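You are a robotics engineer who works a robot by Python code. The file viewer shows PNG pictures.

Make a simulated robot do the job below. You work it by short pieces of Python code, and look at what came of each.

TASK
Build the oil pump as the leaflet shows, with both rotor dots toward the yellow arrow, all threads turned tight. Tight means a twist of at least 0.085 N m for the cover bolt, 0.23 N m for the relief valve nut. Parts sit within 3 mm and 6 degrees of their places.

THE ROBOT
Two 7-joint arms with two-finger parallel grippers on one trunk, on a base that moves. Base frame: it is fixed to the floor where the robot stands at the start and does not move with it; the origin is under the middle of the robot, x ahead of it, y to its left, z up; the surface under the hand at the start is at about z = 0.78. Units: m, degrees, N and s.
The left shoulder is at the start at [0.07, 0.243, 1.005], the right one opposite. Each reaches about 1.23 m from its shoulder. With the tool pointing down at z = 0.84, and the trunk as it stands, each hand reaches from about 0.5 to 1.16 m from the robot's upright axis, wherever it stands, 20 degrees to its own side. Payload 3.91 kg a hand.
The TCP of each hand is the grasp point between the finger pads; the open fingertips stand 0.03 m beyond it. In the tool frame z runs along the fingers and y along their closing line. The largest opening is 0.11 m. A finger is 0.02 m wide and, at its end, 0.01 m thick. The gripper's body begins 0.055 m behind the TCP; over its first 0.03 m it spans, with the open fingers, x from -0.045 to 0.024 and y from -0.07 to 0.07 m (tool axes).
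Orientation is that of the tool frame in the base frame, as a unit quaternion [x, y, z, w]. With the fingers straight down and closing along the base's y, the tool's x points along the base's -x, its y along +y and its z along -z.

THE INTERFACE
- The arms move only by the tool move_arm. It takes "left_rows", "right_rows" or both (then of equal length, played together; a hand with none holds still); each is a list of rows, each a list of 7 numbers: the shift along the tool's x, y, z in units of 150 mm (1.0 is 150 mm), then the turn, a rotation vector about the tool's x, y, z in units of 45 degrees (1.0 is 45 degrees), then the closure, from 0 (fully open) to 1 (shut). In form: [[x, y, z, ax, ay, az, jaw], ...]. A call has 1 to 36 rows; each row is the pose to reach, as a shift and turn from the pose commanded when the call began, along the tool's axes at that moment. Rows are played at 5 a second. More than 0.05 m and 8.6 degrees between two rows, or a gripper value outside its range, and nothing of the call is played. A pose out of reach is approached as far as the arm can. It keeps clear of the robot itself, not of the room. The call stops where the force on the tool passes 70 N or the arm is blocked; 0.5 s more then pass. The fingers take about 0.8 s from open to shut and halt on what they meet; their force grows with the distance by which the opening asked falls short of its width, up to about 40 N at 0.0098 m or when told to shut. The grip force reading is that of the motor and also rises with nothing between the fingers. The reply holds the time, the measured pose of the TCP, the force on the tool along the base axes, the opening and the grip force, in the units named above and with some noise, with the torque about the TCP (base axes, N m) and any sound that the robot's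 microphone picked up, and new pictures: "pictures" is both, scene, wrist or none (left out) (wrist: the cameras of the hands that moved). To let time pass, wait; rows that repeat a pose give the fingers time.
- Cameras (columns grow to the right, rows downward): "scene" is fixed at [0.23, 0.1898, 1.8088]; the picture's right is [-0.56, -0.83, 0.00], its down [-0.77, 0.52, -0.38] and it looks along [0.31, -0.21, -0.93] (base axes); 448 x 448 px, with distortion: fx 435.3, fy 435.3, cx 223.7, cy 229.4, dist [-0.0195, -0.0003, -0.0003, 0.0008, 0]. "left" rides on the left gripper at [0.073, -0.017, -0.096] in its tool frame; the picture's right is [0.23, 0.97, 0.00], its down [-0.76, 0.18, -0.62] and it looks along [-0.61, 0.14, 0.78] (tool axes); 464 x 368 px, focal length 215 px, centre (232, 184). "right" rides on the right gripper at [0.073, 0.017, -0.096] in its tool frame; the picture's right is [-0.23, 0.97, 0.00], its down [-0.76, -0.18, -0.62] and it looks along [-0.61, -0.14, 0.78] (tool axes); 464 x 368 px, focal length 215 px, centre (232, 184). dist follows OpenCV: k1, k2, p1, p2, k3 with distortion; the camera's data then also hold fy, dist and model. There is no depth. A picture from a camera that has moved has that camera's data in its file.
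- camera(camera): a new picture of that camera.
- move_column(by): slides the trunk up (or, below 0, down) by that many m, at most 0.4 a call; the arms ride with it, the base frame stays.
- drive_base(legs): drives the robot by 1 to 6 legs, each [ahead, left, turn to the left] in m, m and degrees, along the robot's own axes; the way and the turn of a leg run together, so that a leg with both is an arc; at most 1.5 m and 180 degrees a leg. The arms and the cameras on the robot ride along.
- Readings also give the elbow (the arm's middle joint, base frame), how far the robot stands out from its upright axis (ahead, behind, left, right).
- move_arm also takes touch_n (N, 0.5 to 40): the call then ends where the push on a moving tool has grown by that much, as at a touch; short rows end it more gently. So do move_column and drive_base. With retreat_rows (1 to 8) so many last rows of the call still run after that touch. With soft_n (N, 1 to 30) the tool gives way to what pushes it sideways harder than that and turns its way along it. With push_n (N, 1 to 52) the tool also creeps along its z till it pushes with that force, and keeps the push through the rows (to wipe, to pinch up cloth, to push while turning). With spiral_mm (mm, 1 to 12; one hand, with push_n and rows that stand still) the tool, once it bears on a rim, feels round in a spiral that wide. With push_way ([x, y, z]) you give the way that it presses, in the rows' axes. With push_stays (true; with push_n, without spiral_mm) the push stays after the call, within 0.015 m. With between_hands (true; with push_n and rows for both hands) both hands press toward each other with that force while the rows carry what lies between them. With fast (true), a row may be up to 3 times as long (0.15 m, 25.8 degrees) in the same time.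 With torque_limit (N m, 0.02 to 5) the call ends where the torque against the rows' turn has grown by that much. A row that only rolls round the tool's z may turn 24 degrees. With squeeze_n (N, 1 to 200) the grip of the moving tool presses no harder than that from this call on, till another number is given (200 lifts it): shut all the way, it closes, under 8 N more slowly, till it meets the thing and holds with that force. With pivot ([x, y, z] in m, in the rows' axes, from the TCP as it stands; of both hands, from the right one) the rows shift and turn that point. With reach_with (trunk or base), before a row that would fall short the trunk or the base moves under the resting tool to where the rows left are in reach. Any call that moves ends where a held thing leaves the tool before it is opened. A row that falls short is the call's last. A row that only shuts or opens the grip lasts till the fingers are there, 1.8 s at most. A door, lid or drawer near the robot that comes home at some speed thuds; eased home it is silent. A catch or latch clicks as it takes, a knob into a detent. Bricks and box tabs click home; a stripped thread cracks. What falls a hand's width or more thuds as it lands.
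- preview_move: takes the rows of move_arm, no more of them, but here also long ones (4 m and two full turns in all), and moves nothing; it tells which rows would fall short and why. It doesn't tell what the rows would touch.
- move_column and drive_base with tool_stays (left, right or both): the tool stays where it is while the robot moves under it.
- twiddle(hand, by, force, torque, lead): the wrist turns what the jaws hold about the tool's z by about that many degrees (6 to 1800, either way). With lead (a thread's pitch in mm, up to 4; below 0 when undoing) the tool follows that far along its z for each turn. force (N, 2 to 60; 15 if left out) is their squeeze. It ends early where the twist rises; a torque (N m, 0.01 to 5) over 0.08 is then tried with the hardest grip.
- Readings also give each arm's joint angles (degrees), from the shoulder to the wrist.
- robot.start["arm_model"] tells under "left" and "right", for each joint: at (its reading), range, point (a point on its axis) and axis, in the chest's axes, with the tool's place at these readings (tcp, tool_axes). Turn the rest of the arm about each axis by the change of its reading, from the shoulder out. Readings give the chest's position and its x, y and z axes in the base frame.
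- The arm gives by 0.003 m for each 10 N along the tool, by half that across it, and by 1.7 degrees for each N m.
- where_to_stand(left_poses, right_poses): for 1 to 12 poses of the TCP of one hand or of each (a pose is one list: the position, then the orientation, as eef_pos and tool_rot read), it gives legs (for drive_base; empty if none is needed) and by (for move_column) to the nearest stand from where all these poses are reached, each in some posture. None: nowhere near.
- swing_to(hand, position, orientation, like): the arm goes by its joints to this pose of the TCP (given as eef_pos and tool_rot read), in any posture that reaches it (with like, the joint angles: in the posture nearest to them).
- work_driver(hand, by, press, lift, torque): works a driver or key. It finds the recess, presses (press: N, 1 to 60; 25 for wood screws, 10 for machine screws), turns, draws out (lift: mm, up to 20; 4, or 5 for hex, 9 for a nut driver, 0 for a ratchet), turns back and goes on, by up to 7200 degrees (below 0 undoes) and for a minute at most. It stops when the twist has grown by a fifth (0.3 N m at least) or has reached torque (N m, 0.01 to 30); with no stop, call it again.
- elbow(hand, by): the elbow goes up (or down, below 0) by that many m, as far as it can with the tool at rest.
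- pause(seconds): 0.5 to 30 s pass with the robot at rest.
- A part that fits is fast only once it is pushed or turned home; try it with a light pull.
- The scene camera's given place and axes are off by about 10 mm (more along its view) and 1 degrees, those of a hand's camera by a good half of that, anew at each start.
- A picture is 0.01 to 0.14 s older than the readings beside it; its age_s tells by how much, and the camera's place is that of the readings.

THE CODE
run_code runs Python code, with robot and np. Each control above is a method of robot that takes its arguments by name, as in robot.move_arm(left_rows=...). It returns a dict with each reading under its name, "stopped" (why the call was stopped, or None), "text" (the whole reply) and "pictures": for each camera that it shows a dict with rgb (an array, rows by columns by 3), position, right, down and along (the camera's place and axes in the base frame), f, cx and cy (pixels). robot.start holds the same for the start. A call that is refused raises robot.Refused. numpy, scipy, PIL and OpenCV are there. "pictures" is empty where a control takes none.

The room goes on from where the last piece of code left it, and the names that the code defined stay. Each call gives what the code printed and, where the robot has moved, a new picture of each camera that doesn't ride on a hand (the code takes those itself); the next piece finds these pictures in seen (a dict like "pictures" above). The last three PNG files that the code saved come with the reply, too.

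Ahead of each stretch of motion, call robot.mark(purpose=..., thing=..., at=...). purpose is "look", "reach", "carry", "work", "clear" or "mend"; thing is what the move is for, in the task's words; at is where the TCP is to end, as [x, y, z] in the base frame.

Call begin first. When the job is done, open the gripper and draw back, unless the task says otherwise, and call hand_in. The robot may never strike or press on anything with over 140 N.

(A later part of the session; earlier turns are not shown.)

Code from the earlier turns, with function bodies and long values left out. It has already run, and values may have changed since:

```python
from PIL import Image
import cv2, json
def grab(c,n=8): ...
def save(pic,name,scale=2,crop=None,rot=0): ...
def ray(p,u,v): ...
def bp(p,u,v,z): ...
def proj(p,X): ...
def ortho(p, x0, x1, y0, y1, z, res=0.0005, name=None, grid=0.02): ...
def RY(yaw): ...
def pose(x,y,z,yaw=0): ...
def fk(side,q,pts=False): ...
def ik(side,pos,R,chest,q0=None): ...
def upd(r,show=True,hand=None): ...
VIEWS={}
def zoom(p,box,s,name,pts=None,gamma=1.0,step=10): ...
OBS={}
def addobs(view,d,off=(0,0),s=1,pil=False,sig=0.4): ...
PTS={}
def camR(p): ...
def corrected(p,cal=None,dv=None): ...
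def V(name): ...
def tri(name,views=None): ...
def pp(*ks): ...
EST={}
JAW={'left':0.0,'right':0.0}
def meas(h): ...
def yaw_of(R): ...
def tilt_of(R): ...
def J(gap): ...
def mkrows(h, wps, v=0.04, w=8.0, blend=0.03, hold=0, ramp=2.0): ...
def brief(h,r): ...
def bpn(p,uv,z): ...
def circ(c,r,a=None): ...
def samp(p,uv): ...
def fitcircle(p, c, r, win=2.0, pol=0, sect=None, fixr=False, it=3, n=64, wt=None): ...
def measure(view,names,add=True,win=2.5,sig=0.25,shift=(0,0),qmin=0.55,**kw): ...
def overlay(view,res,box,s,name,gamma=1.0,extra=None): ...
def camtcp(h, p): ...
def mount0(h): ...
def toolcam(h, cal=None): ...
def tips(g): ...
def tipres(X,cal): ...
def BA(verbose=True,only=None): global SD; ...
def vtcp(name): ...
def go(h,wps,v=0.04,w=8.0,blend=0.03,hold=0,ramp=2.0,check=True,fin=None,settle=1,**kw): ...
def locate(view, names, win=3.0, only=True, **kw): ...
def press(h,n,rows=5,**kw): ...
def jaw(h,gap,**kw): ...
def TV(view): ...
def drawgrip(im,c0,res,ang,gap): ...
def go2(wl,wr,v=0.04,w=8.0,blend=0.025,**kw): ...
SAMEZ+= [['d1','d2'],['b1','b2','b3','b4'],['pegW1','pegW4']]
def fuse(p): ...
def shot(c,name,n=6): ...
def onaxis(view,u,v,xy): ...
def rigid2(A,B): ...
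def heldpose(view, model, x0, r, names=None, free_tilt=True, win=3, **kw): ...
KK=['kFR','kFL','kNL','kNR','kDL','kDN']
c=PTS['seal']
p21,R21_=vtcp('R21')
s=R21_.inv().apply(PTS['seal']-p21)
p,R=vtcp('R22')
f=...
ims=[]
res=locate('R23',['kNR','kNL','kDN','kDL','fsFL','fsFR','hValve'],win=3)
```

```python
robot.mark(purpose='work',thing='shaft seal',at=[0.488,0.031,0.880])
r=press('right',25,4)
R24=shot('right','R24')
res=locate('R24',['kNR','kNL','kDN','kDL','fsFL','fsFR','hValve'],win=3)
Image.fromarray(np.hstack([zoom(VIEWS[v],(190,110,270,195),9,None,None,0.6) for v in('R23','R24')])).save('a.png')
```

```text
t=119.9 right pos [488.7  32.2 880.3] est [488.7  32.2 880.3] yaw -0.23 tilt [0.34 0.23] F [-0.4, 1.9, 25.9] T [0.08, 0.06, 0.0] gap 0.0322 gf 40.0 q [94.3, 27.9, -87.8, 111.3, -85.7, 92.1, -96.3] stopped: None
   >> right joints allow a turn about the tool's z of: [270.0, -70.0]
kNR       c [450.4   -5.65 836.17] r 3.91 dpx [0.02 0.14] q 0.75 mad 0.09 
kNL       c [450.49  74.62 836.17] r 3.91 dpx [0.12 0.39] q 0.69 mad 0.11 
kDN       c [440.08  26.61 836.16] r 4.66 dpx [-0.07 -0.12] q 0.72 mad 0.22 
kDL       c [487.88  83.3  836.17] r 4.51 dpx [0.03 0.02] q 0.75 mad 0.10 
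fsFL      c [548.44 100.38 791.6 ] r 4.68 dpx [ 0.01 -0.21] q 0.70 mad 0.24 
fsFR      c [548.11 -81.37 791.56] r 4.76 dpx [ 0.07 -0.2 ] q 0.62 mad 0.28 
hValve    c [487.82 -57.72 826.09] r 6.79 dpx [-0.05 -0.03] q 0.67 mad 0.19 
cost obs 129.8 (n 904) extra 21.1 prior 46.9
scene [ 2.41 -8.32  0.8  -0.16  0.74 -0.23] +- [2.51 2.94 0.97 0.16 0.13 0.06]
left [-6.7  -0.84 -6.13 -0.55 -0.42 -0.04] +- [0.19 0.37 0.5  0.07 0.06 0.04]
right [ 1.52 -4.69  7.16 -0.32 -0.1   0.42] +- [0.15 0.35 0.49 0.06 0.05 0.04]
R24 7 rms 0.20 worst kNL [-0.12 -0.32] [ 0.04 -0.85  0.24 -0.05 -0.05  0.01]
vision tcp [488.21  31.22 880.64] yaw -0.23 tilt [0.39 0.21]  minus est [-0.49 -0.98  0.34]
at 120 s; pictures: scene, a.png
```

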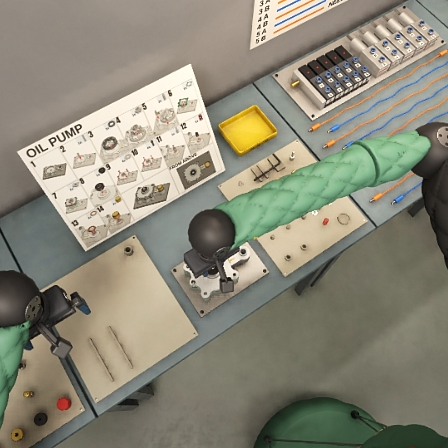

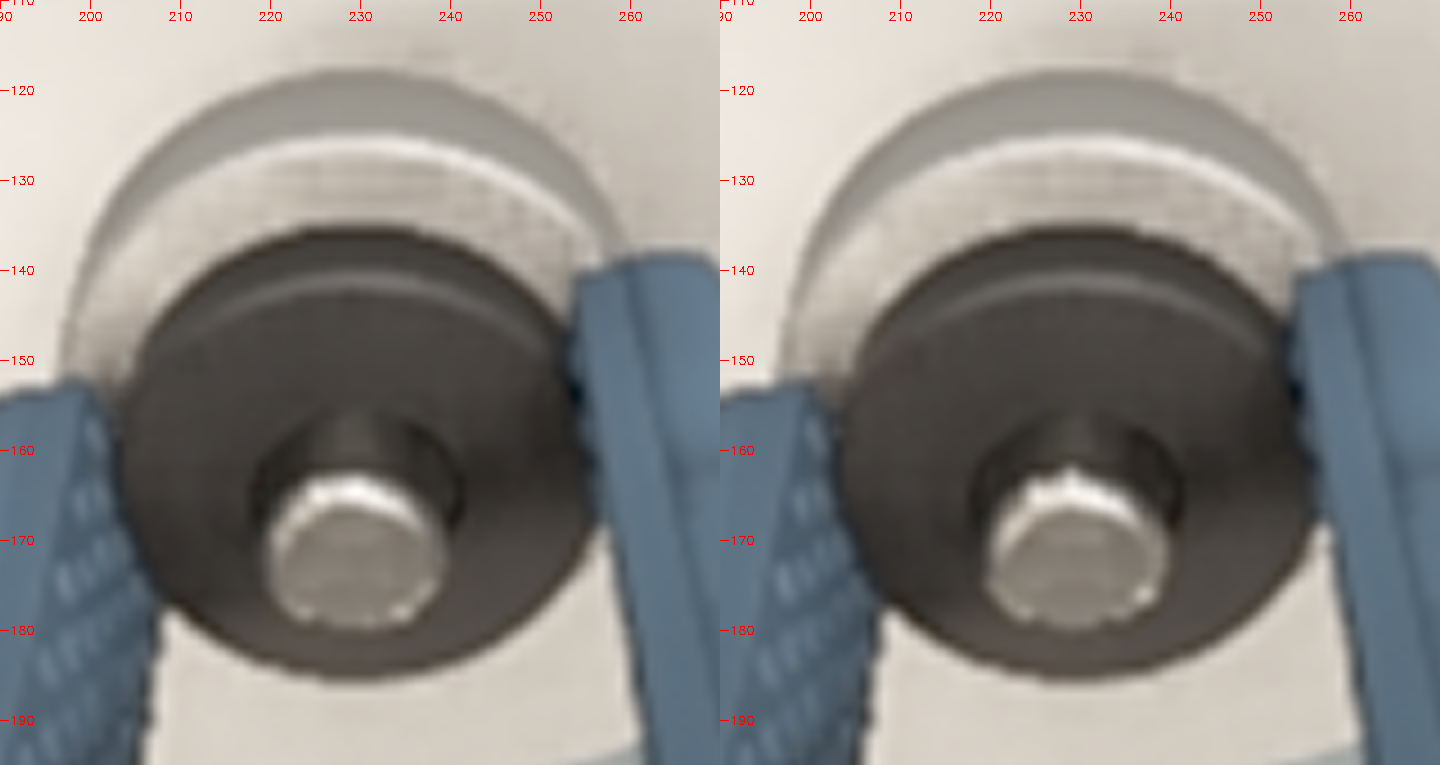

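```python
p,R=vtcp('R24'); EST['right']=(p-[0,0,0.0098],R)
robot.mark(purpose='clear',thing='shaft seal',at=[p[0],p[1],0.92])
r=go('right',[(p-[0,0,0.0007],None,None)],v=0.005,ramp=0,fin=0.048,settle=0)
c=PTS['w1']
robot.mark(purpose='reach',thing='washer',at=[c[0],c[1],0.8146])
r=go('right',[((p[0],p[1],0.925),0,0.048),((c[0],c[1],0.89),0,0.026),((c[0],c[1],0.828),0,0.026)],blend=0.03)
R25=shot('right','R25'); S5=shot('scene','S5')
zoom(V('R25'),(0,0,464,260),3.2,'a.png',proj(V('R25'),np.array(list(PTS.values()))),0.9)
zoom(V('R25'),(180,110,290,200),12,'b.png',proj(V('R25'),circ(c,0.007)),0.9,5)
```

```text
t=121.0 right pos [487.7  30.2 878.1] est [488.2  31.2 879.9] yaw -0.11 tilt [-0.   -0.23] F [-0.3, -0.5, 0.4] T [0.02, 0.02, -0.01] gap 0.0487 gf 0.0 q [94.4, 27.8, -87.8, 111.3, -85.4, 92.6, -96.2] stopped: None
   >> right joints allow a turn about the tool's z of: [270.0, -70.0]
t=125.0 right pos [ 485.  -333.7  830.1] est [ 484.  -333.7  828. ] yaw 0.34 tilt [-0.46 -0.23] F [0.3, 0.5, -0.1] T [-0.01, 0.0, -0.01] gap 0.0259 gf 0.0 q [89.6, 64.7, -88.1, 118.9, -89.6, 91.6, -126.2] stopped: None
   >> right joints allow a turn about the tool's z of: [290.0, -40.0]
at 125 s; pictures: scene, a.png, b.png
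```

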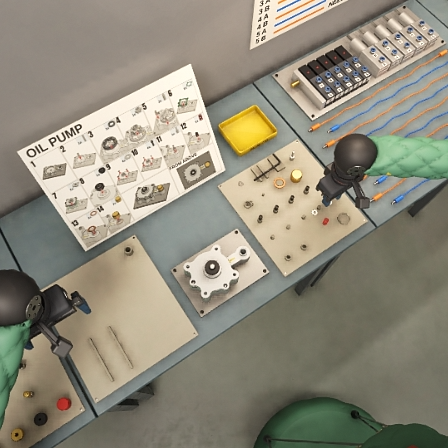

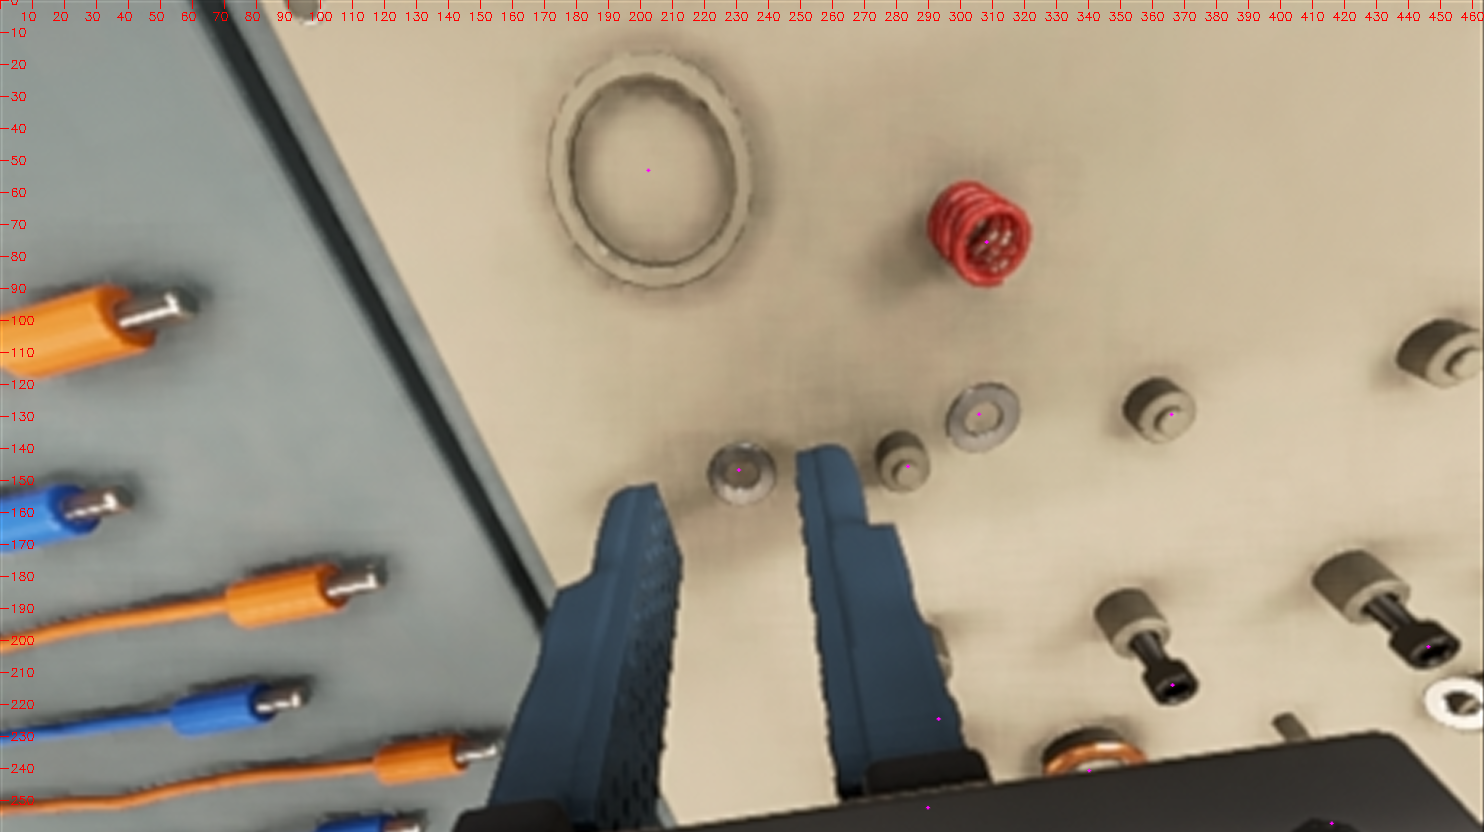

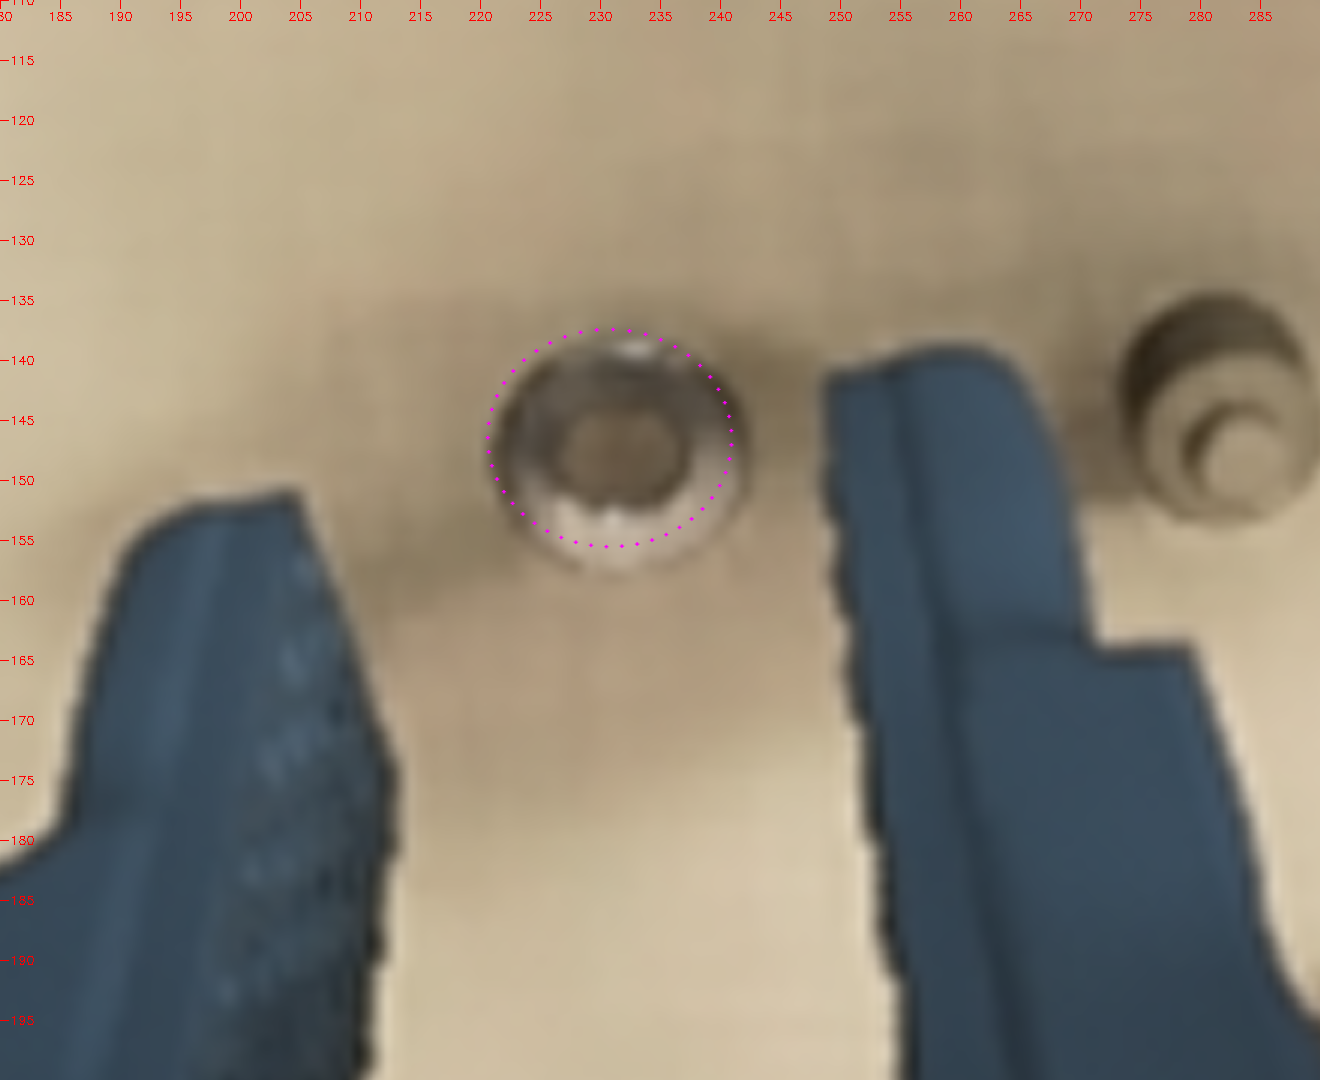

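```python
addobs('R25',dict(w1=(620,453),pegW4=(1245,461)),(180,110),12,sig=0.3)
addobs('R25',dict(w2=(983,417),pegW3=(1171,419),b2=(1433,650),b3=(1176,688),spring=(991,244),ringC=(652,170)),(0,0),3.2,sig=0.4)
BA(only=['R25']); pp('w1','w2','spring','tR_NL'); p,R=vtcp('R25'); print(p,yaw_of(R),tilt_of(R))
f=fitcircle(V('R25'),PTS['w2'],0.0072,win=2); print(f['c'],f['r']); f=fitcircle(V('R25'),PTS['w2'],0.0037,win=2); print(f['c'],f['r'])
EST['right']=(p,R); c=PTS['w1']
r=go('right',[((c[0],c[1],0.820),0,0.022),((c[0],c[1],0.8125),0,0.022)],v=0.002,ramp=1,blend=0.001,touch_n=2.0,squeeze_n=8)
R26=shot('right','R26')
zoom(V('R26'),(0,0,464,260),3.2,'a.png',proj(V('R26'),np.array(list(PTS.values()))),0.9)
zoom(V('R26'),(190,125,280,200),12,'b.png',proj(V('R26'),circ(c,0.0073)),0.7,5)
```

```text
cost obs 133.9 (n 920) extra 21.0 prior 47.8
scene [ 2.46 -8.26  0.87 -0.15  0.74 -0.24] +- [2.49 2.93 0.95 0.16 0.13 0.05]
left [-6.7  -0.85 -6.14 -0.55 -0.42 -0.05] +- [0.19 0.37 0.5  0.07 0.06 0.04]
right [ 1.52 -4.71  7.17 -0.33 -0.1   0.41] +- [0.15 0.35 0.49 0.06 0.05 0.04]
R25 8 rms 0.46 worst pegW4 [-0.05 -1.26] [-0.36 -0.3  -0.68 -0.    0.02 -0.01]
w1 [ 484.  -333.5  786. ] [0.4 0.4 0.7]
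w2 [ 482.7 -282.9  786. ] [0.3 0.3 0.7]
spring [ 444.8 -286.3  806. ] [0.3 0.3 0.7]
tR_NL [ 387.7 -115.1  784.5] [0.2 0.3 0.6]
[ 0.485  -0.3346  0.8288] 0.28056624644838113 [-0.5371 -0.2423]
[ 0.4829 -0.283   0.786 ] 0.007589333315035057
[ 0.4832 -0.2831  0.786 ] 0.0033559241064025623
t=127.5 right pos [ 483.8 -332.1  816.2] est [ 483.8 -332.1  816.2] yaw -0.34 tilt [ 0.11 -0.11] F [0.9, 0.6, 0.9] T [0.04, -0.05, -0.03] gap 0.0232 gf 0.2 q [88.5, 64.9, -88.3, 119.4, -90.9, 90.3, -125.3] stopped: stopped in row 10 (right hand): the force on the tool changed by as much as was asked; the commanded pose now lies on the row's line, as far along as the tool got
   >> right joints allow a turn about the tool's z of: [290.0, -40.0]
   >> stopped in row 10 (right hand): the force on the tool changed by as much as was asked; the commanded pose now lies on the row's line, as far along as the tool got
at 127 s; pictures: scene, a.png, b.png
```

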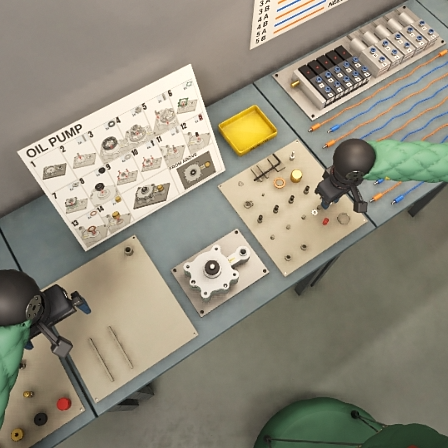

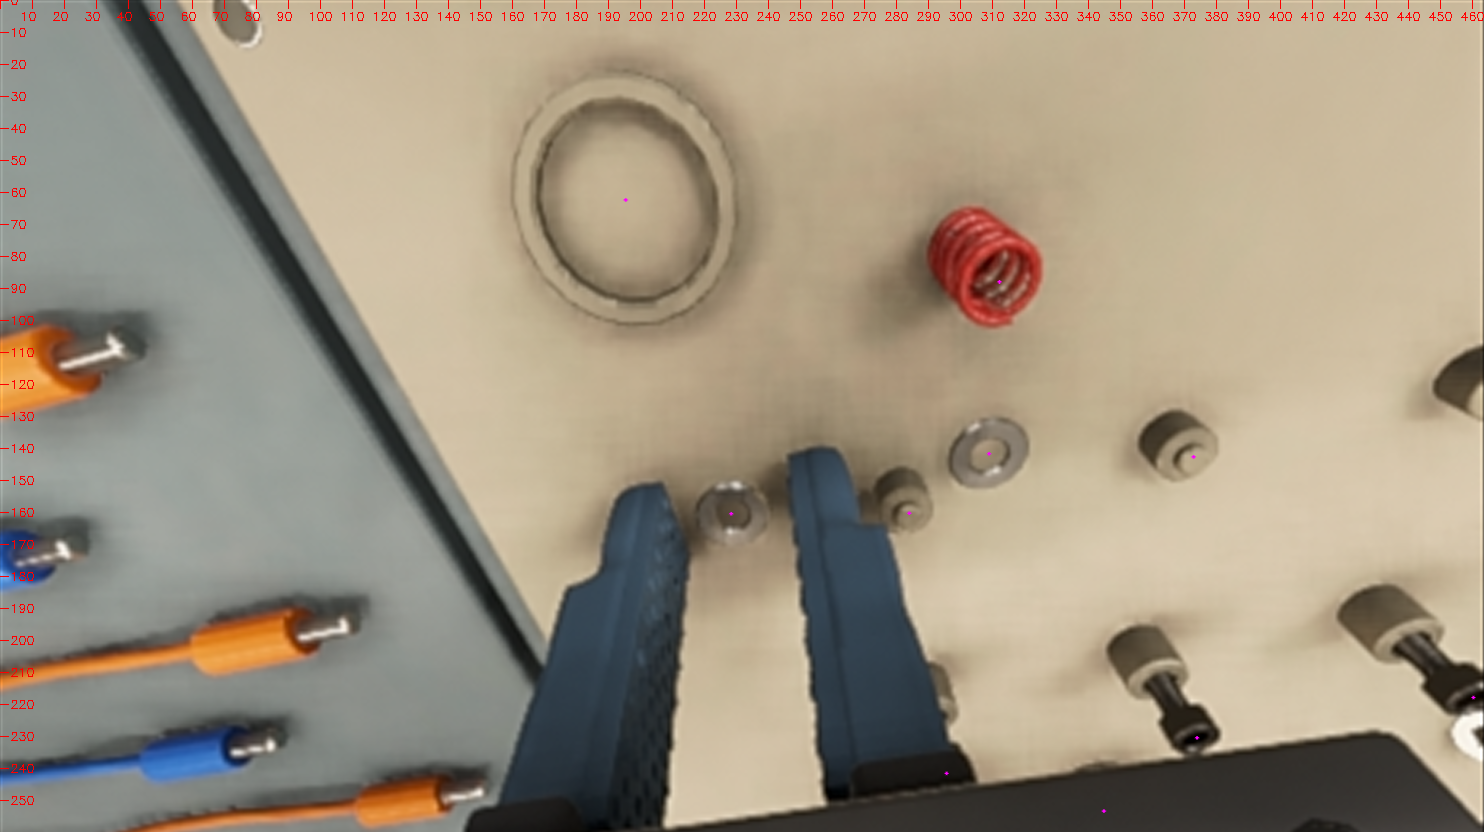

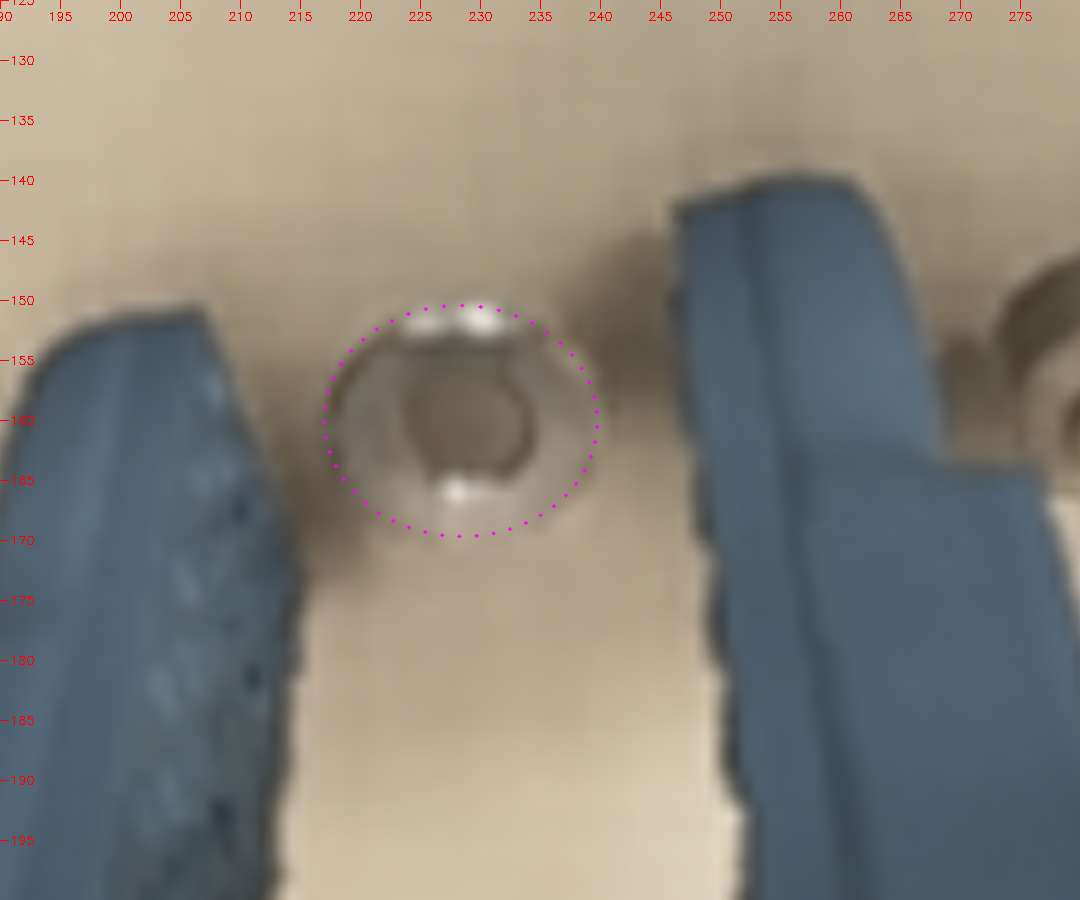

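```python
addobs('R26',dict(w1=(465,426)),(190,125),12,sig=0.3)
addobs('R26',dict(w2=(989,453),pegW3=(1192,459),pegW4=(908,516),b3=(1198,738),spring=(1000,281),ringC=(627,201)),(0,0),3.2,sig=0.4)
BA(only=['R26']); p,R=vtcp('R26'); print(p,yaw_of(R),tilt_of(R)); pp('w1','tR_NL'); print(R.inv().apply(PTS['w1']-p))
```

```text
cost obs 137.4 (n 934) extra 21.0 prior 48.0
scene [ 2.52 -8.25  0.89 -0.15  0.73 -0.24] +- [2.48 2.93 0.94 0.16 0.13 0.05]
left [-6.7  -0.85 -6.14 -0.55 -0.42 -0.05] +- [0.19 0.37 0.5  0.07 0.06 0.04]
right [ 1.51 -4.72  7.17 -0.33 -0.09  0.41] +- [0.15 0.35 0.49 0.06 0.05 0.04]
R26 7 rms 0.32 worst pegW4 [ 0.21 -0.49] [-0.14 -0.07 -0.03 -0.    0.02  0.  ]
[ 0.4833 -0.3324  0.8154] -0.28563346967118886 [ 0.0503 -0.0954]
w1 [ 484.  -333.4  786. ] [0.4 0.4 0.7]
tR_NL [ 387.7 -115.1  784.5] [0.2 0.2 0.6]
[-0.0007 -0.001   0.0293]
at 127 s; pictures: none, as the robot has not moved
```

```python
def pinch(h,n=2.0,sq=8,pre=3,gap=0.0):
    rows=[[0,0,0,0,0,0,JAW[h]]]*pre+[[0,0,0,0,0,0,J(gap)]]
    r=upd(robot.move_arm(**{h+'_rows':rows},push_n=n,squeeze_n=sq),False); JAW[h]=J(gap); EST[h]=meas(h); brief(h,r); return r
r=pinch('right',2.0,8)
R27=shot('right','R27')
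Image.fromarray(np.hstack([zoom(VIEWS[v],(200,130,262,185),12,None,None,0.6,5) for v in('R26','R27')])).save('a.png')
def shift_between(a,b,box):
    x0,y0,x1,y1=box; A=VIEWS[a]['rgb'][y0:y1,x0:x1].mean(-1).astype(np.float32); B=VIEWS[b]['rgb'][y0:y1,x0:x1].mean(-1).astype(np.float32)
    W=np.eye(2,3,dtype=np.float32); cv2.findTransformECC(A,B,W,cv2.MOTION_TRANSLATION,(3,100,1e-6),None,1); return W[:,2]
def track(a,b,names,hw=11,sig=0.2):
    # carry observations from view a to the nearby view b by patch alignment
    for k in names:
        if (a,k) not in OBS: continue
        u,v,s=OBS[(a,k)]; box=(max(0,int(u)-hw),max(0,int(v)-hw),min(464,int(u)+hw),int(v)+hw)
        try: d=shift_between(a,b,box); OBS[(b,k)]=(u+d[0],v+d[1],s)
        except Exception as e: print(k,'lost')
track('R26','R27',['w2','pegW3','b3','spring']); track('R26','R27',['ringC'],45)
BA(only=['R27']); p,R=vtcp('R27'); print(p,yaw_of(R),tilt_of(R))
```

```text
t=129.2 right pos [ 483.9 -332.3  816.3] est [ 483.9 -332.3  816.3] yaw -0.34 tilt [ 0.11 -0.23] F [0.3, -1.1, 1.2] T [-0.03, 0.02, 0.0] gap 0.0135 gf 8.8 q [88.5, 64.8, -88.2, 119.3, -90.9, 90.5, -125.3] stopped: None
   >> right joints allow a turn about the tool's z of: [290.0, -40.0]
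cost obs 138.0 (n 944) extra 21.0 prior 48.6
scene [ 2.5  -8.27  0.92 -0.15  0.73 -0.24] +- [2.48 2.93 0.94 0.16 0.13 0.05]
left [-6.7  -0.85 -6.14 -0.55 -0.42 -0.05] +- [0.19 0.37 0.5  0.07 0.06 0.04]
right [ 1.52 -4.73  7.18 -0.33 -0.09  0.41] +- [0.15 0.35 0.49 0.06 0.05 0.04]
R27 5 rms 0.15 worst pegW3 [ 0.02 -0.22] [-0.05 -0.17 -0.73 -0.01  0.02 -0.  ]
[ 0.4833 -0.3325  0.8157] -0.30245472666592194 [ 0.0188 -0.2318]
at 129 s; pictures: scene, a.png
```

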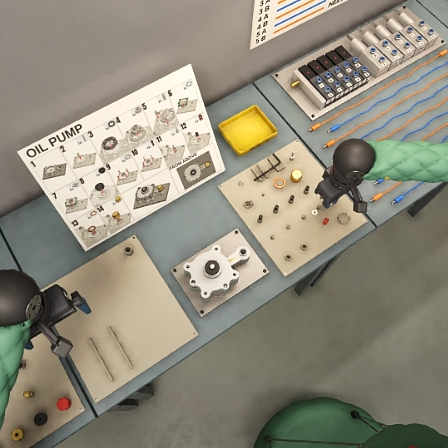

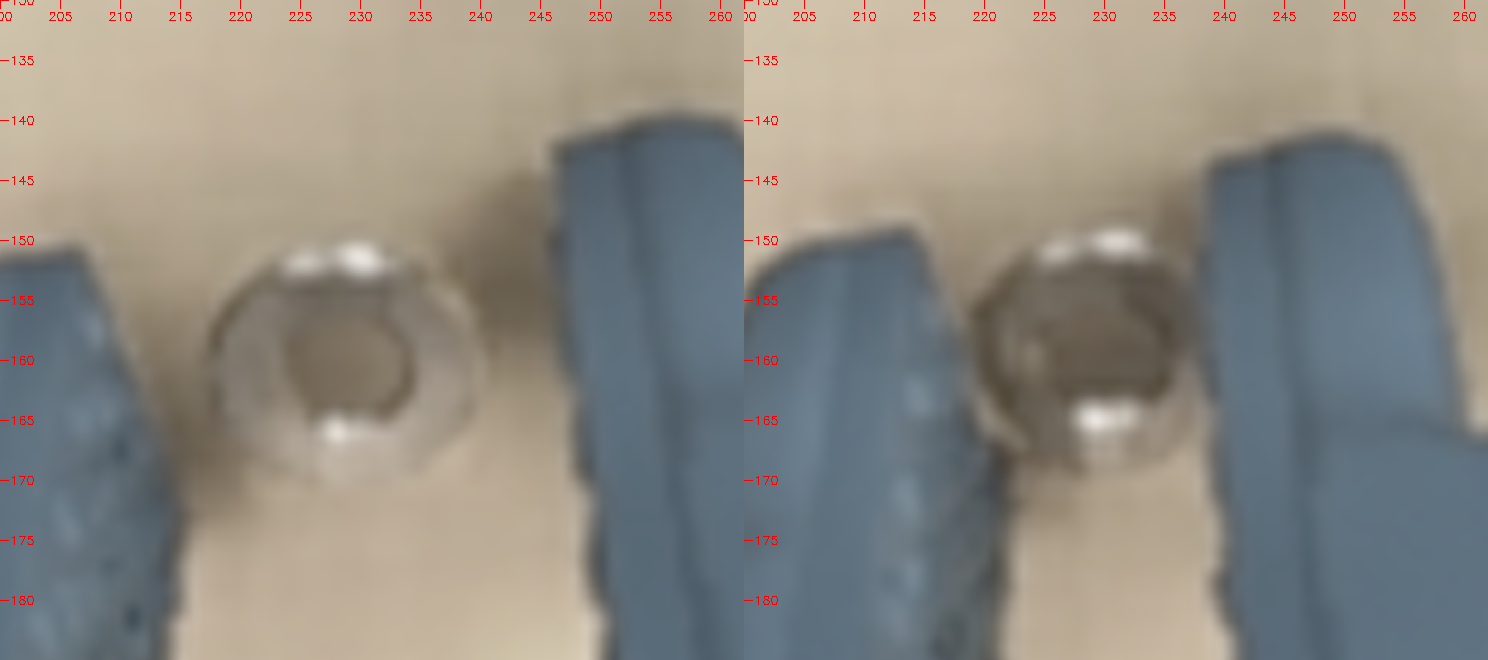

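```python
EST['right']=(p-[0,0,0.0005],R)
robot.mark(purpose='carry',thing='washer',at=[0.4502,-0.0057,0.8675])
r=go('right',[((p[0],p[1],0.835),0,None)],v=0.008,ramp=2)
R28=shot('right','R28')
Image.fromarray(np.hstack([zoom(VIEWS[v],(200,130,262,185),12,None,None,0.6,5) for v in('R27','R28')])).save('a.png')
```

```text
t=130.7 right pos [ 483.2 -333.5  836. ] est [ 483.3 -332.5  835. ] yaw 0.23 tilt [0.23 0.23] F [-0.5, 0.0, 0.3] T [0.01, 0.01, -0.02] gap 0.0135 gf 9.2 q [89.4, 65.0, -87.1, 119.5, -89.6, 91.5, -125.8] stopped: None
   >> right joints allow a turn about the tool's z of: [290.0, -40.0]
at 131 s; pictures: scene, a.png
```

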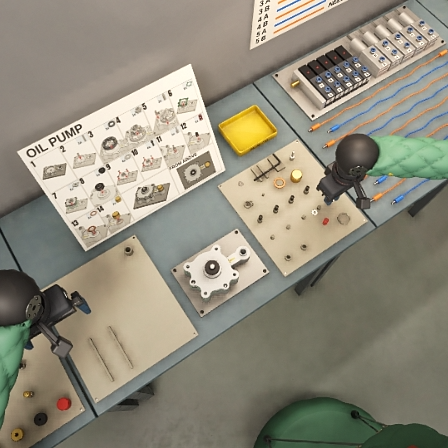

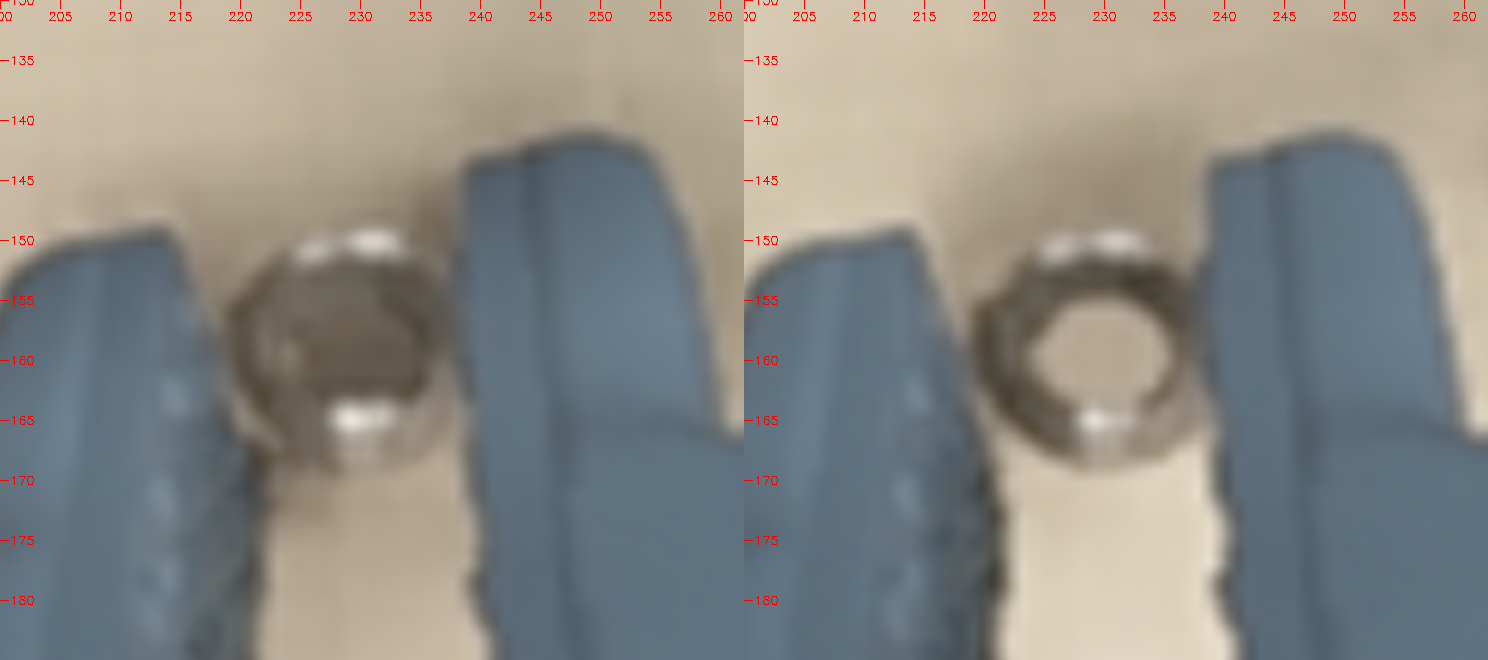

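```python
c=PTS['kNR']
r=go('right',[((0.475,-0.29,0.885),0,None),((c[0],c[1],0.89),0,None),((c[0],c[1],0.872),0,None)],v=0.035,blend=0.02)
R29=shot('right','R29')
res=locate('R29',['kNL','kDN','kDL','fsNR','fsNL'],win=3)
overlay('R29',res,(100,70,400,260),5,'a.png',0.8)
def washer_in_tool(view,z=0.0296,c0=(0,0)):
    f=fitcircle(TV(view),[c0[0],c0[1],z],0.0071,win=2,sect=[(-60,70),(115,215)],fixr=True); g=fitcircle(TV(view),f['c'],0.0037,win=1.5)
    print(view,'outer',np.round(f['c']*1e3,2),f['q'],'inner',g and (np.round(g['c']*1e3,2),round(g['r']*1e3,2),g['q'])); return f['c']
wt=washer_in_tool('R28'); washer_in_tool('R29')
o1=zoom(R29,(205,130,255,180),14,None,proj(toolcam('right'),np.vstack([circ(wt,0.0071),circ(wt,0.0037)])),0.7,5); o2=zoom(R29,(205,130,255,180),14,None,proj(V('R29'),circ(PTS['kNR'],0.0036)),0.7,5)
Image.fromarray(np.hstack([o1,o2])).save('b.png')
```

```text
t=134.4 right pos [448.7  -6.1 872.4] est [450.3  -5.6 872. ] yaw 0.23 tilt [0.23 0.23] F [0.2, -0.6, 0.2] T [0.0, -0.02, 0.02] gap 0.0135 gf 9.2 q [92.6, 32.7, -86.3, 118.5, -86.4, 93.1, -94.3] stopped: None
   >> right joints allow a turn about the tool's z of: [270.0, -70.0]
kNL       c [450.09  74.57 835.84] r 3.39 dpx [-0.12 -0.19] q 0.78 mad 0.18 
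kDN       c [439.87  26.6  835.84] r 4.55 dpx [-0.04 -0.31] q 0.75 mad 0.09 
kDL       c [488.14  83.52 835.87] r 4.17 dpx [0.1  0.19] q 0.75 mad 0.17 
fsNR      c [426.6  -81.28 791.55] r 4.49 dpx [-0.19  0.23] q 0.48 mad 0.37 REJ
fsNL      c [426.96 100.63 791.62] r 4.74 dpx [0.11 0.25] q 0.62 mad 0.19 
cost obs 140.0 (n 952) extra 21.9 prior 49.6
scene [ 2.49 -8.26  0.86 -0.15  0.73 -0.24] +- [2.48 2.92 0.94 0.16 0.13 0.05]
left [-6.71 -0.88 -6.16 -0.56 -0.41 -0.04] +- [0.19 0.37 0.5  0.07 0.06 0.04]
right [ 1.53 -4.72  7.18 -0.33 -0.1   0.4 ] +- [0.15 0.35 0.49 0.06 0.05 0.04]
R29 4 rms 0.25 worst kDN [0.05 0.31] [ 0.89 -0.25  0.38 -0.03  0.    0.02]
vision tcp [449.36  -6.63 873.28] yaw 0.25 tilt [0.25 0.23]  minus est [-0.97 -1.02  1.28]
R28 outer [-0.87 -0.62 29.6 ] 0.65 inner (array([-0.35, -0.08, 29.6 ]), np.float64(3.44), 0.921875)
R29 outer [-1.01 -0.6  29.6 ] 0.55 inner (array([-0.14, -0.43, 29.6 ]), np.float64(3.59), 0.5625)
at 134 s; pictures: scene, a.png, b.png
```

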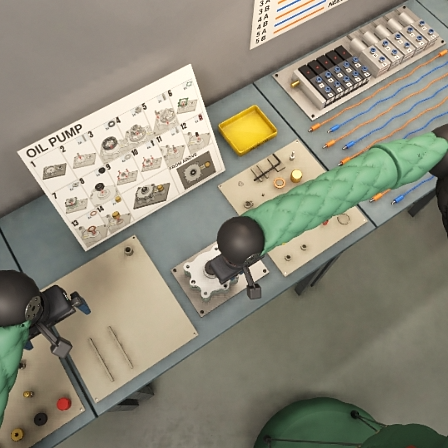

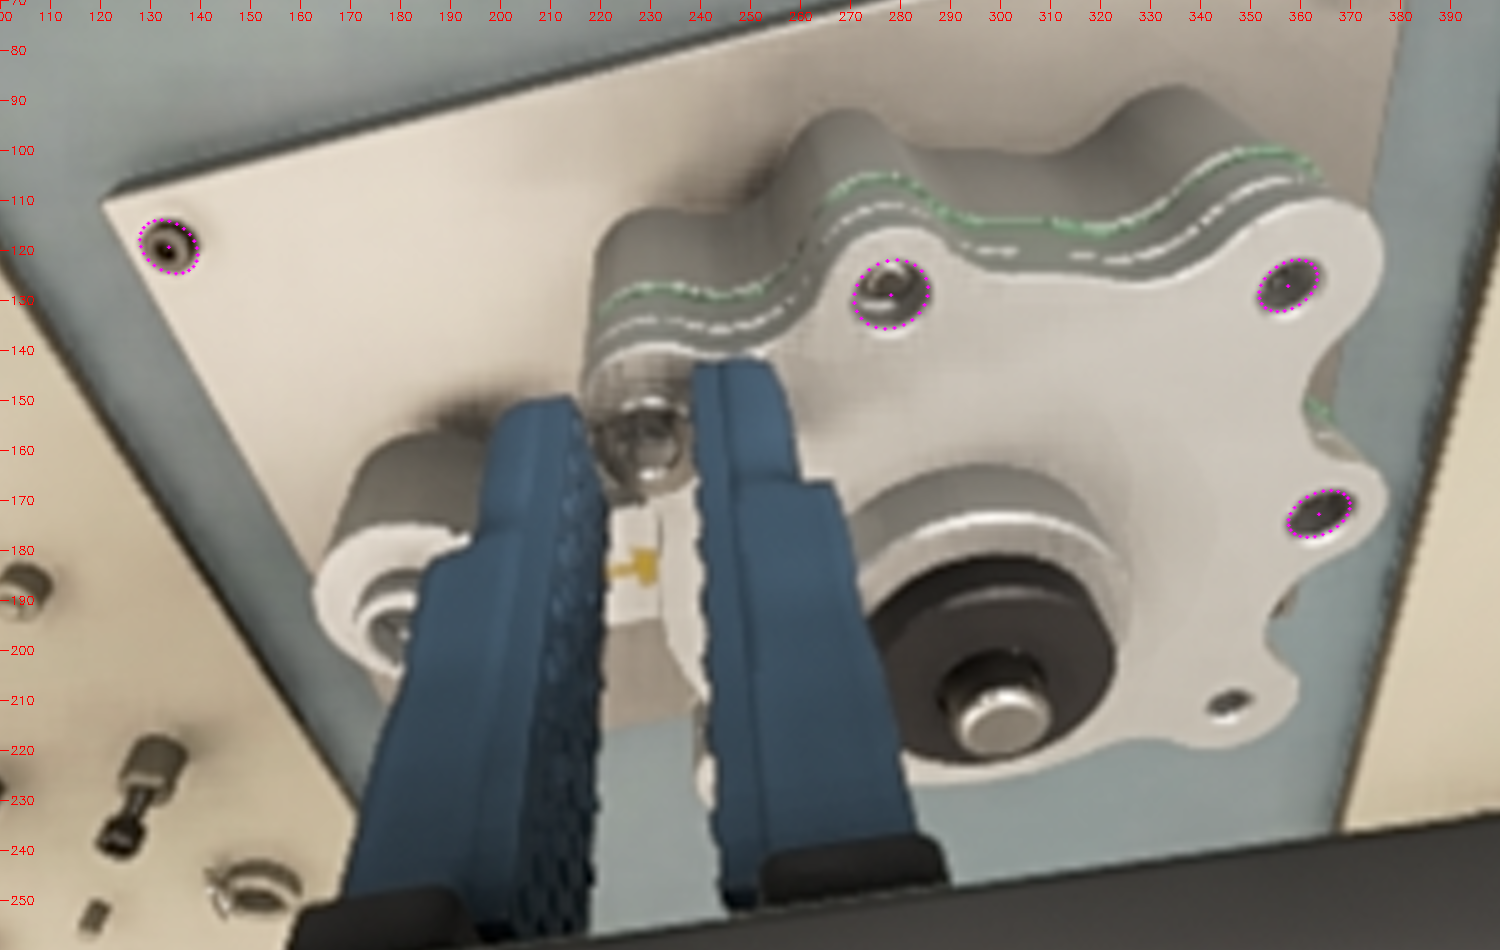

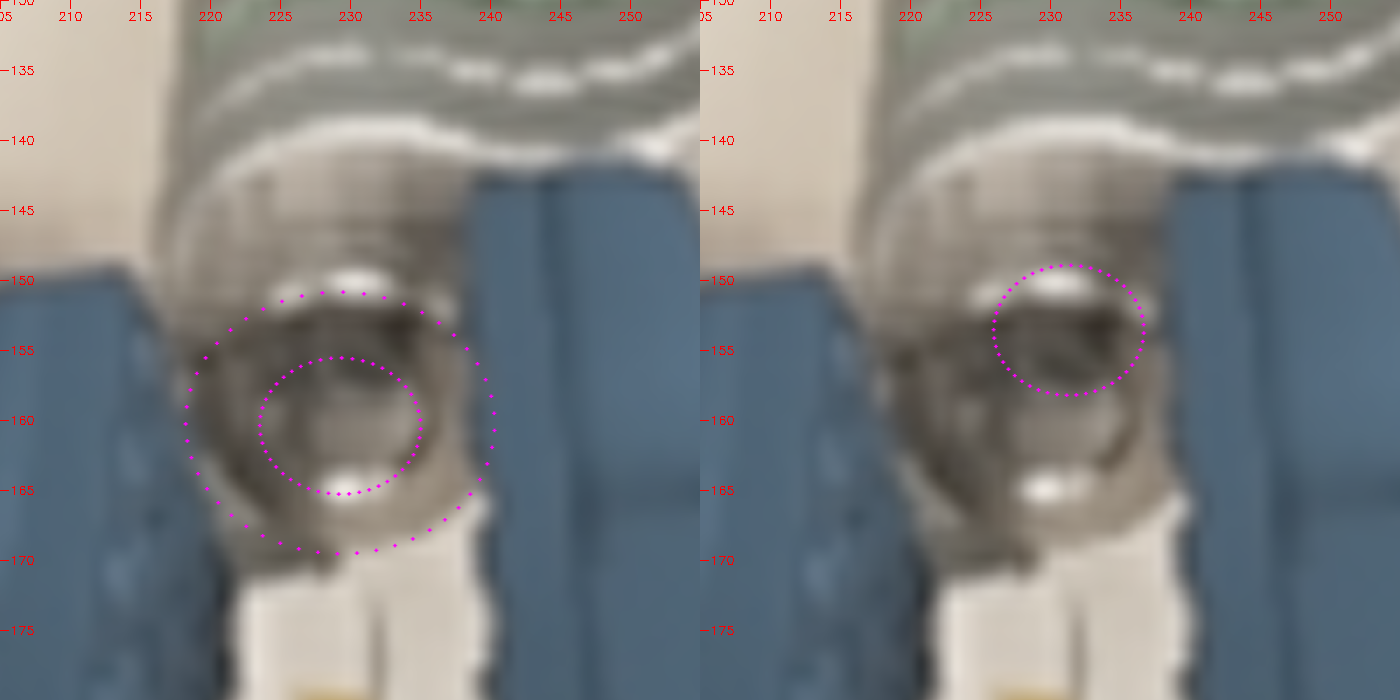

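```python
EST['right']=vtcp('R29')
r=go('right',[((0.4497,-0.0055,0.8705),0,None),((0.4497,-0.0055,0.8645),0,None)],v=0.0015,ramp=1,blend=0.0005,touch_n=1.5)
R30=shot('right','R30')
res=locate('R30',['kNL','kDN','kDL','fsNR','fsNL'],win=3)
p,R=vtcp('R30'); print('washer - hole',(R.apply([-0.0005,-0.0001,0.03])+p-PTS['kNR'])*1e3)
zoom(R30,(205,130,255,180),14,'b.png',proj(V('R30'),circ(PTS['kNR'],0.0036)),0.7,5)
```

```text
t=136.4 right pos [450.2  -4.8 867.3] est [450.2  -4.8 867.3] yaw 0.11 tilt [-0.11 -0.34] F [-0.6, -0.8, 0.8] T [0.04, 0.01, 0.02] gap 0.0135 gf 8.7 q [92.3, 32.3, -86.6, 118.1, -86.6, 93.3, -94.4] stopped: stopped in row 8 (right hand): the force on the tool changed by as much as was asked; the commanded pose now lies on the row's line, as far along as the tool got
   >> right joints allow a turn about the tool's z of: [270.0, -70.0]
   >> stopped in row 8 (right hand): the force on the tool changed by as much as was asked; the commanded pose now lies on the row's line, as far along as the tool got
kNL       c [450.16  74.58 835.83] r 3.39 dpx [-0.13 -0.07] q 0.67 mad 0.16 
kDN       c [440.03  26.67 835.83] r 4.57 dpx [ 0.07 -0.08] q 0.80 mad 0.16 
kDL       c [488.22  83.55 835.88] r 4.20 dpx [0.1  0.25] q 0.80 mad 0.15 
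fsNR      c [426.88 -81.56 791.56] r 4.56 dpx [-0.33  0.64] q 0.53 mad 0.33 REJ
fsNL      c [427.15 100.72 791.62] r 4.71 dpx [0.2  0.54] q 0.56 mad 0.31 
cost obs 141.2 (n 960) extra 22.5 prior 49.8
scene [ 2.45 -8.28  0.84 -0.16  0.74 -0.24] +- [2.48 2.92 0.94 0.16 0.13 0.05]
left [-6.71 -0.9  -6.17 -0.57 -0.41 -0.04] +- [0.19 0.37 0.5  0.07 0.06 0.04]
right [ 1.54 -4.71  7.17 -0.33 -0.1   0.4 ] +- [0.15 0.35 0.49 0.06 0.05 0.04]
R30 4 rms 0.21 worst fsNL [-0.12 -0.21] [-0.01 -0.22 -0.1  -0.03  0.03  0.02]
vision tcp [450.01  -5.17 867.7 ] yaw 0.22 tilt [-0.14 -0.33]  minus est [-0.19 -0.37  0.4 ]
washer - hole [0.1115 0.3263 1.9751]
at 136 s; pictures: scene, b.png
```

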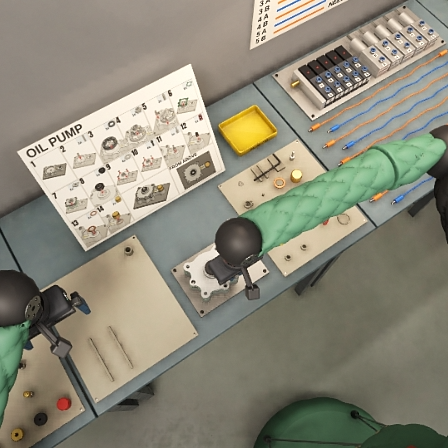

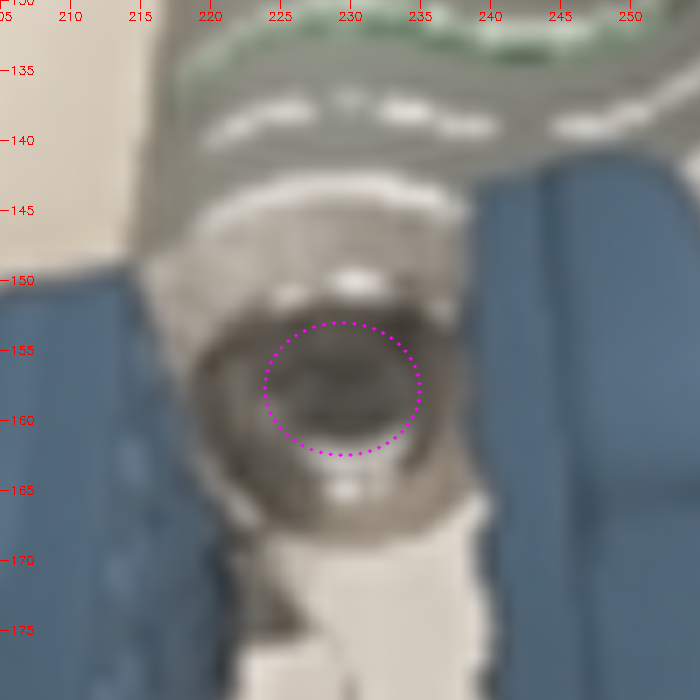

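```python
EST['right']=(p,R)
robot.mark(purpose='clear',thing='washer',at=[p[0],p[1],0.89])
r=go('right',[(p,None,0.022)],v=0.004,ramp=0,hold=1)
r=go('right',[((p[0],p[1],0.888),0,None)],v=0.012)
R31=shot('right','R31')
res=locate('R31',['kNL','kDN','kDL','fsNR','fsNL'],win=3)
def topview(view,c,z,name=None,half=0.015,rings=(0.007,0.0035)):
    im=ortho(V(view),c[0]-half,c[0]+half,c[1]-half,c[1]+half,z,half/250)[:500,:500]
    im=(255*(im/255.)**0.75).astype(np.uint8).copy()
    for r_ in rings:
        for a in np.linspace(0,2*np.pi,36,endpoint=False): cv2.circle(im,(int(250+r_/half*250*np.cos(a)),int(250+r_/half*250*np.sin(a))),1,(255,0,0),-1)
    if name: Image.fromarray(im).save(name)
    return im
topview('R31',PTS['kNR'],0.8378,'a.png');
```

```text
t=137.1 right pos [450.5  -4.8 867.3] est [450.   -5.2 867.7] yaw 0.23 tilt [-0.11 -0.34] F [-1.2, 0.3, 1.0] T [0.04, 0.0, 0.03] gap 0.0217 gf 0.2 q [92.3, 32.3, -86.6, 118.0, -86.5, 93.3, -94.5] stopped: None
   >> right joints allow a turn about the tool's z of: [270.0, -70.0]
t=138.2 right pos [450.1  -6.  888.1] est [450.   -5.2 888. ] yaw -0.23 tilt [ 0.23 -0.  ] F [0.6, 0.0, -0.1] T [0.02, 0.03, 0.02] gap 0.0217 gf 0.0 q [93.3, 32.4, -85.4, 118.0, -85.1, 94.1, -94.0] stopped: None
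   >> right joints allow a turn about the tool's z of: [270.0, -70.0]
kNL       c [450.1   74.66 835.64] r 3.44 dpx [-0.05 -0.14] q 0.77 mad 0.21 
kDN       c [439.94  26.7  835.65] r 4.60 dpx [ 0.1  -0.16] q 0.83 mad 0.16 
kDL       c [488.23  83.47 835.7 ] r 4.28 dpx [-0.07  0.2 ] q 0.98 mad 0.10 
fsNR      c [426.69 -81.23 791.6 ] r 4.53 dpx [-0.05  0.29] q 0.55 mad 0.29 REJ
fsNL      c [426.82 100.62 791.67] r 4.53 dpx [0.11 0.02] q 0.69 mad 0.24 
cost obs 141.9 (n 968) extra 22.6 prior 50.0
scene [ 2.47 -8.3   0.83 -0.16  0.74 -0.24] +- [2.48 2.92 0.94 0.16 0.13 0.05]
left [-6.72 -0.89 -6.18 -0.57 -0.41 -0.04] +- [0.19 0.37 0.5  0.07 0.06 0.04]
right [ 1.54 -4.71  7.17 -0.33 -0.1   0.4 ] +- [0.15 0.35 0.49 0.06 0.05 0.04]
R31 4 rms 0.16 worst kDL [ 0.05 -0.28] [ 0.07  0.1  -0.38 -0.01  0.01  0.02]
vision tcp [449.84  -5.78 887.66] yaw -0.27 tilt [0.18 0.01]  minus est [-0.17 -0.62 -0.34]
at 138 s; pictures: scene, a.png
```

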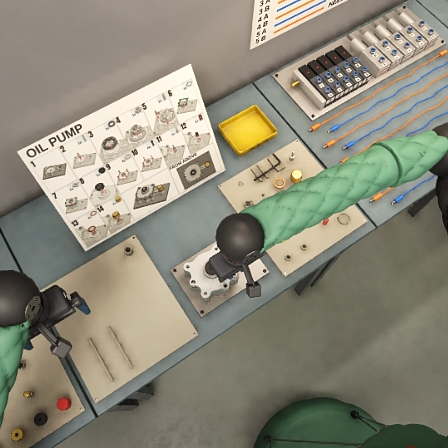

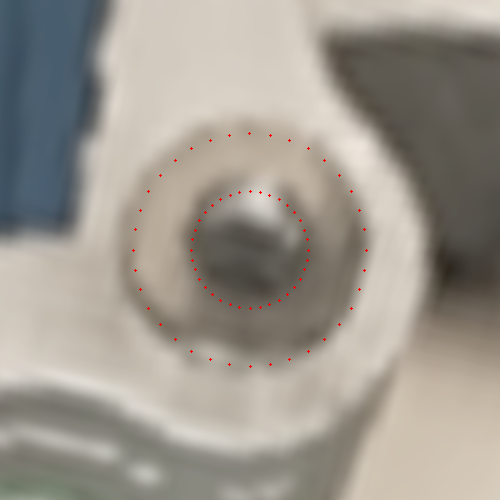

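```python
tc=toolcam('right')
for u,v in((249,141),(263,139.5),(270,158),(271,163.5),(279,163.5),(300,235)):
    o,d=ray(tc,u,v); X=o+d*(0.0095-o[0])/d[0]; print(np.round((X-[0,0.013,0])*1e3,1))
EST['right']=vtcp('R31'); c=PTS['w2']
robot.mark(purpose='reach',thing='washer',at=[c[0],c[1],0.8155])
r=go('right',[((0.452,-0.04,0.895),-8,None),((c[0],c[1],0.885),-90,0.024),((c[0],c[1],0.830),-90,0.024)],blend=0.025)
R32=shot('right','R32')
zoom(V('R32'),(0,0,464,260),3.2,'a.png',proj(V('R32'),np.array(list(PTS.values()))),0.9)
```

```text
[ 9.5  1.3 30.2]
[ 9.5  9.6 28.3]
[ 9.5 10.8  7.3]
[ 9.5 10.6  2.3]
[ 9.5 14.4  0.9]
[  9.5  14.  -42.2]
t=142.3 right pos [ 482.8 -281.3  829.4] est [ 482.6 -282.9  830. ] yaw -89.84 tilt [-0.32  0.32] F [-1.3, -0.1, 0.2] T [-0.05, -0.03, 0.01] gap 0.0238 gf 0.0 q [90.8, 60.4, -89.2, 120.0, -88.9, 90.7, -30.5] stopped: None
   >> right joints allow a turn about the tool's z of: [200.0, -140.0]
at 142 s; pictures: scene, a.png
```

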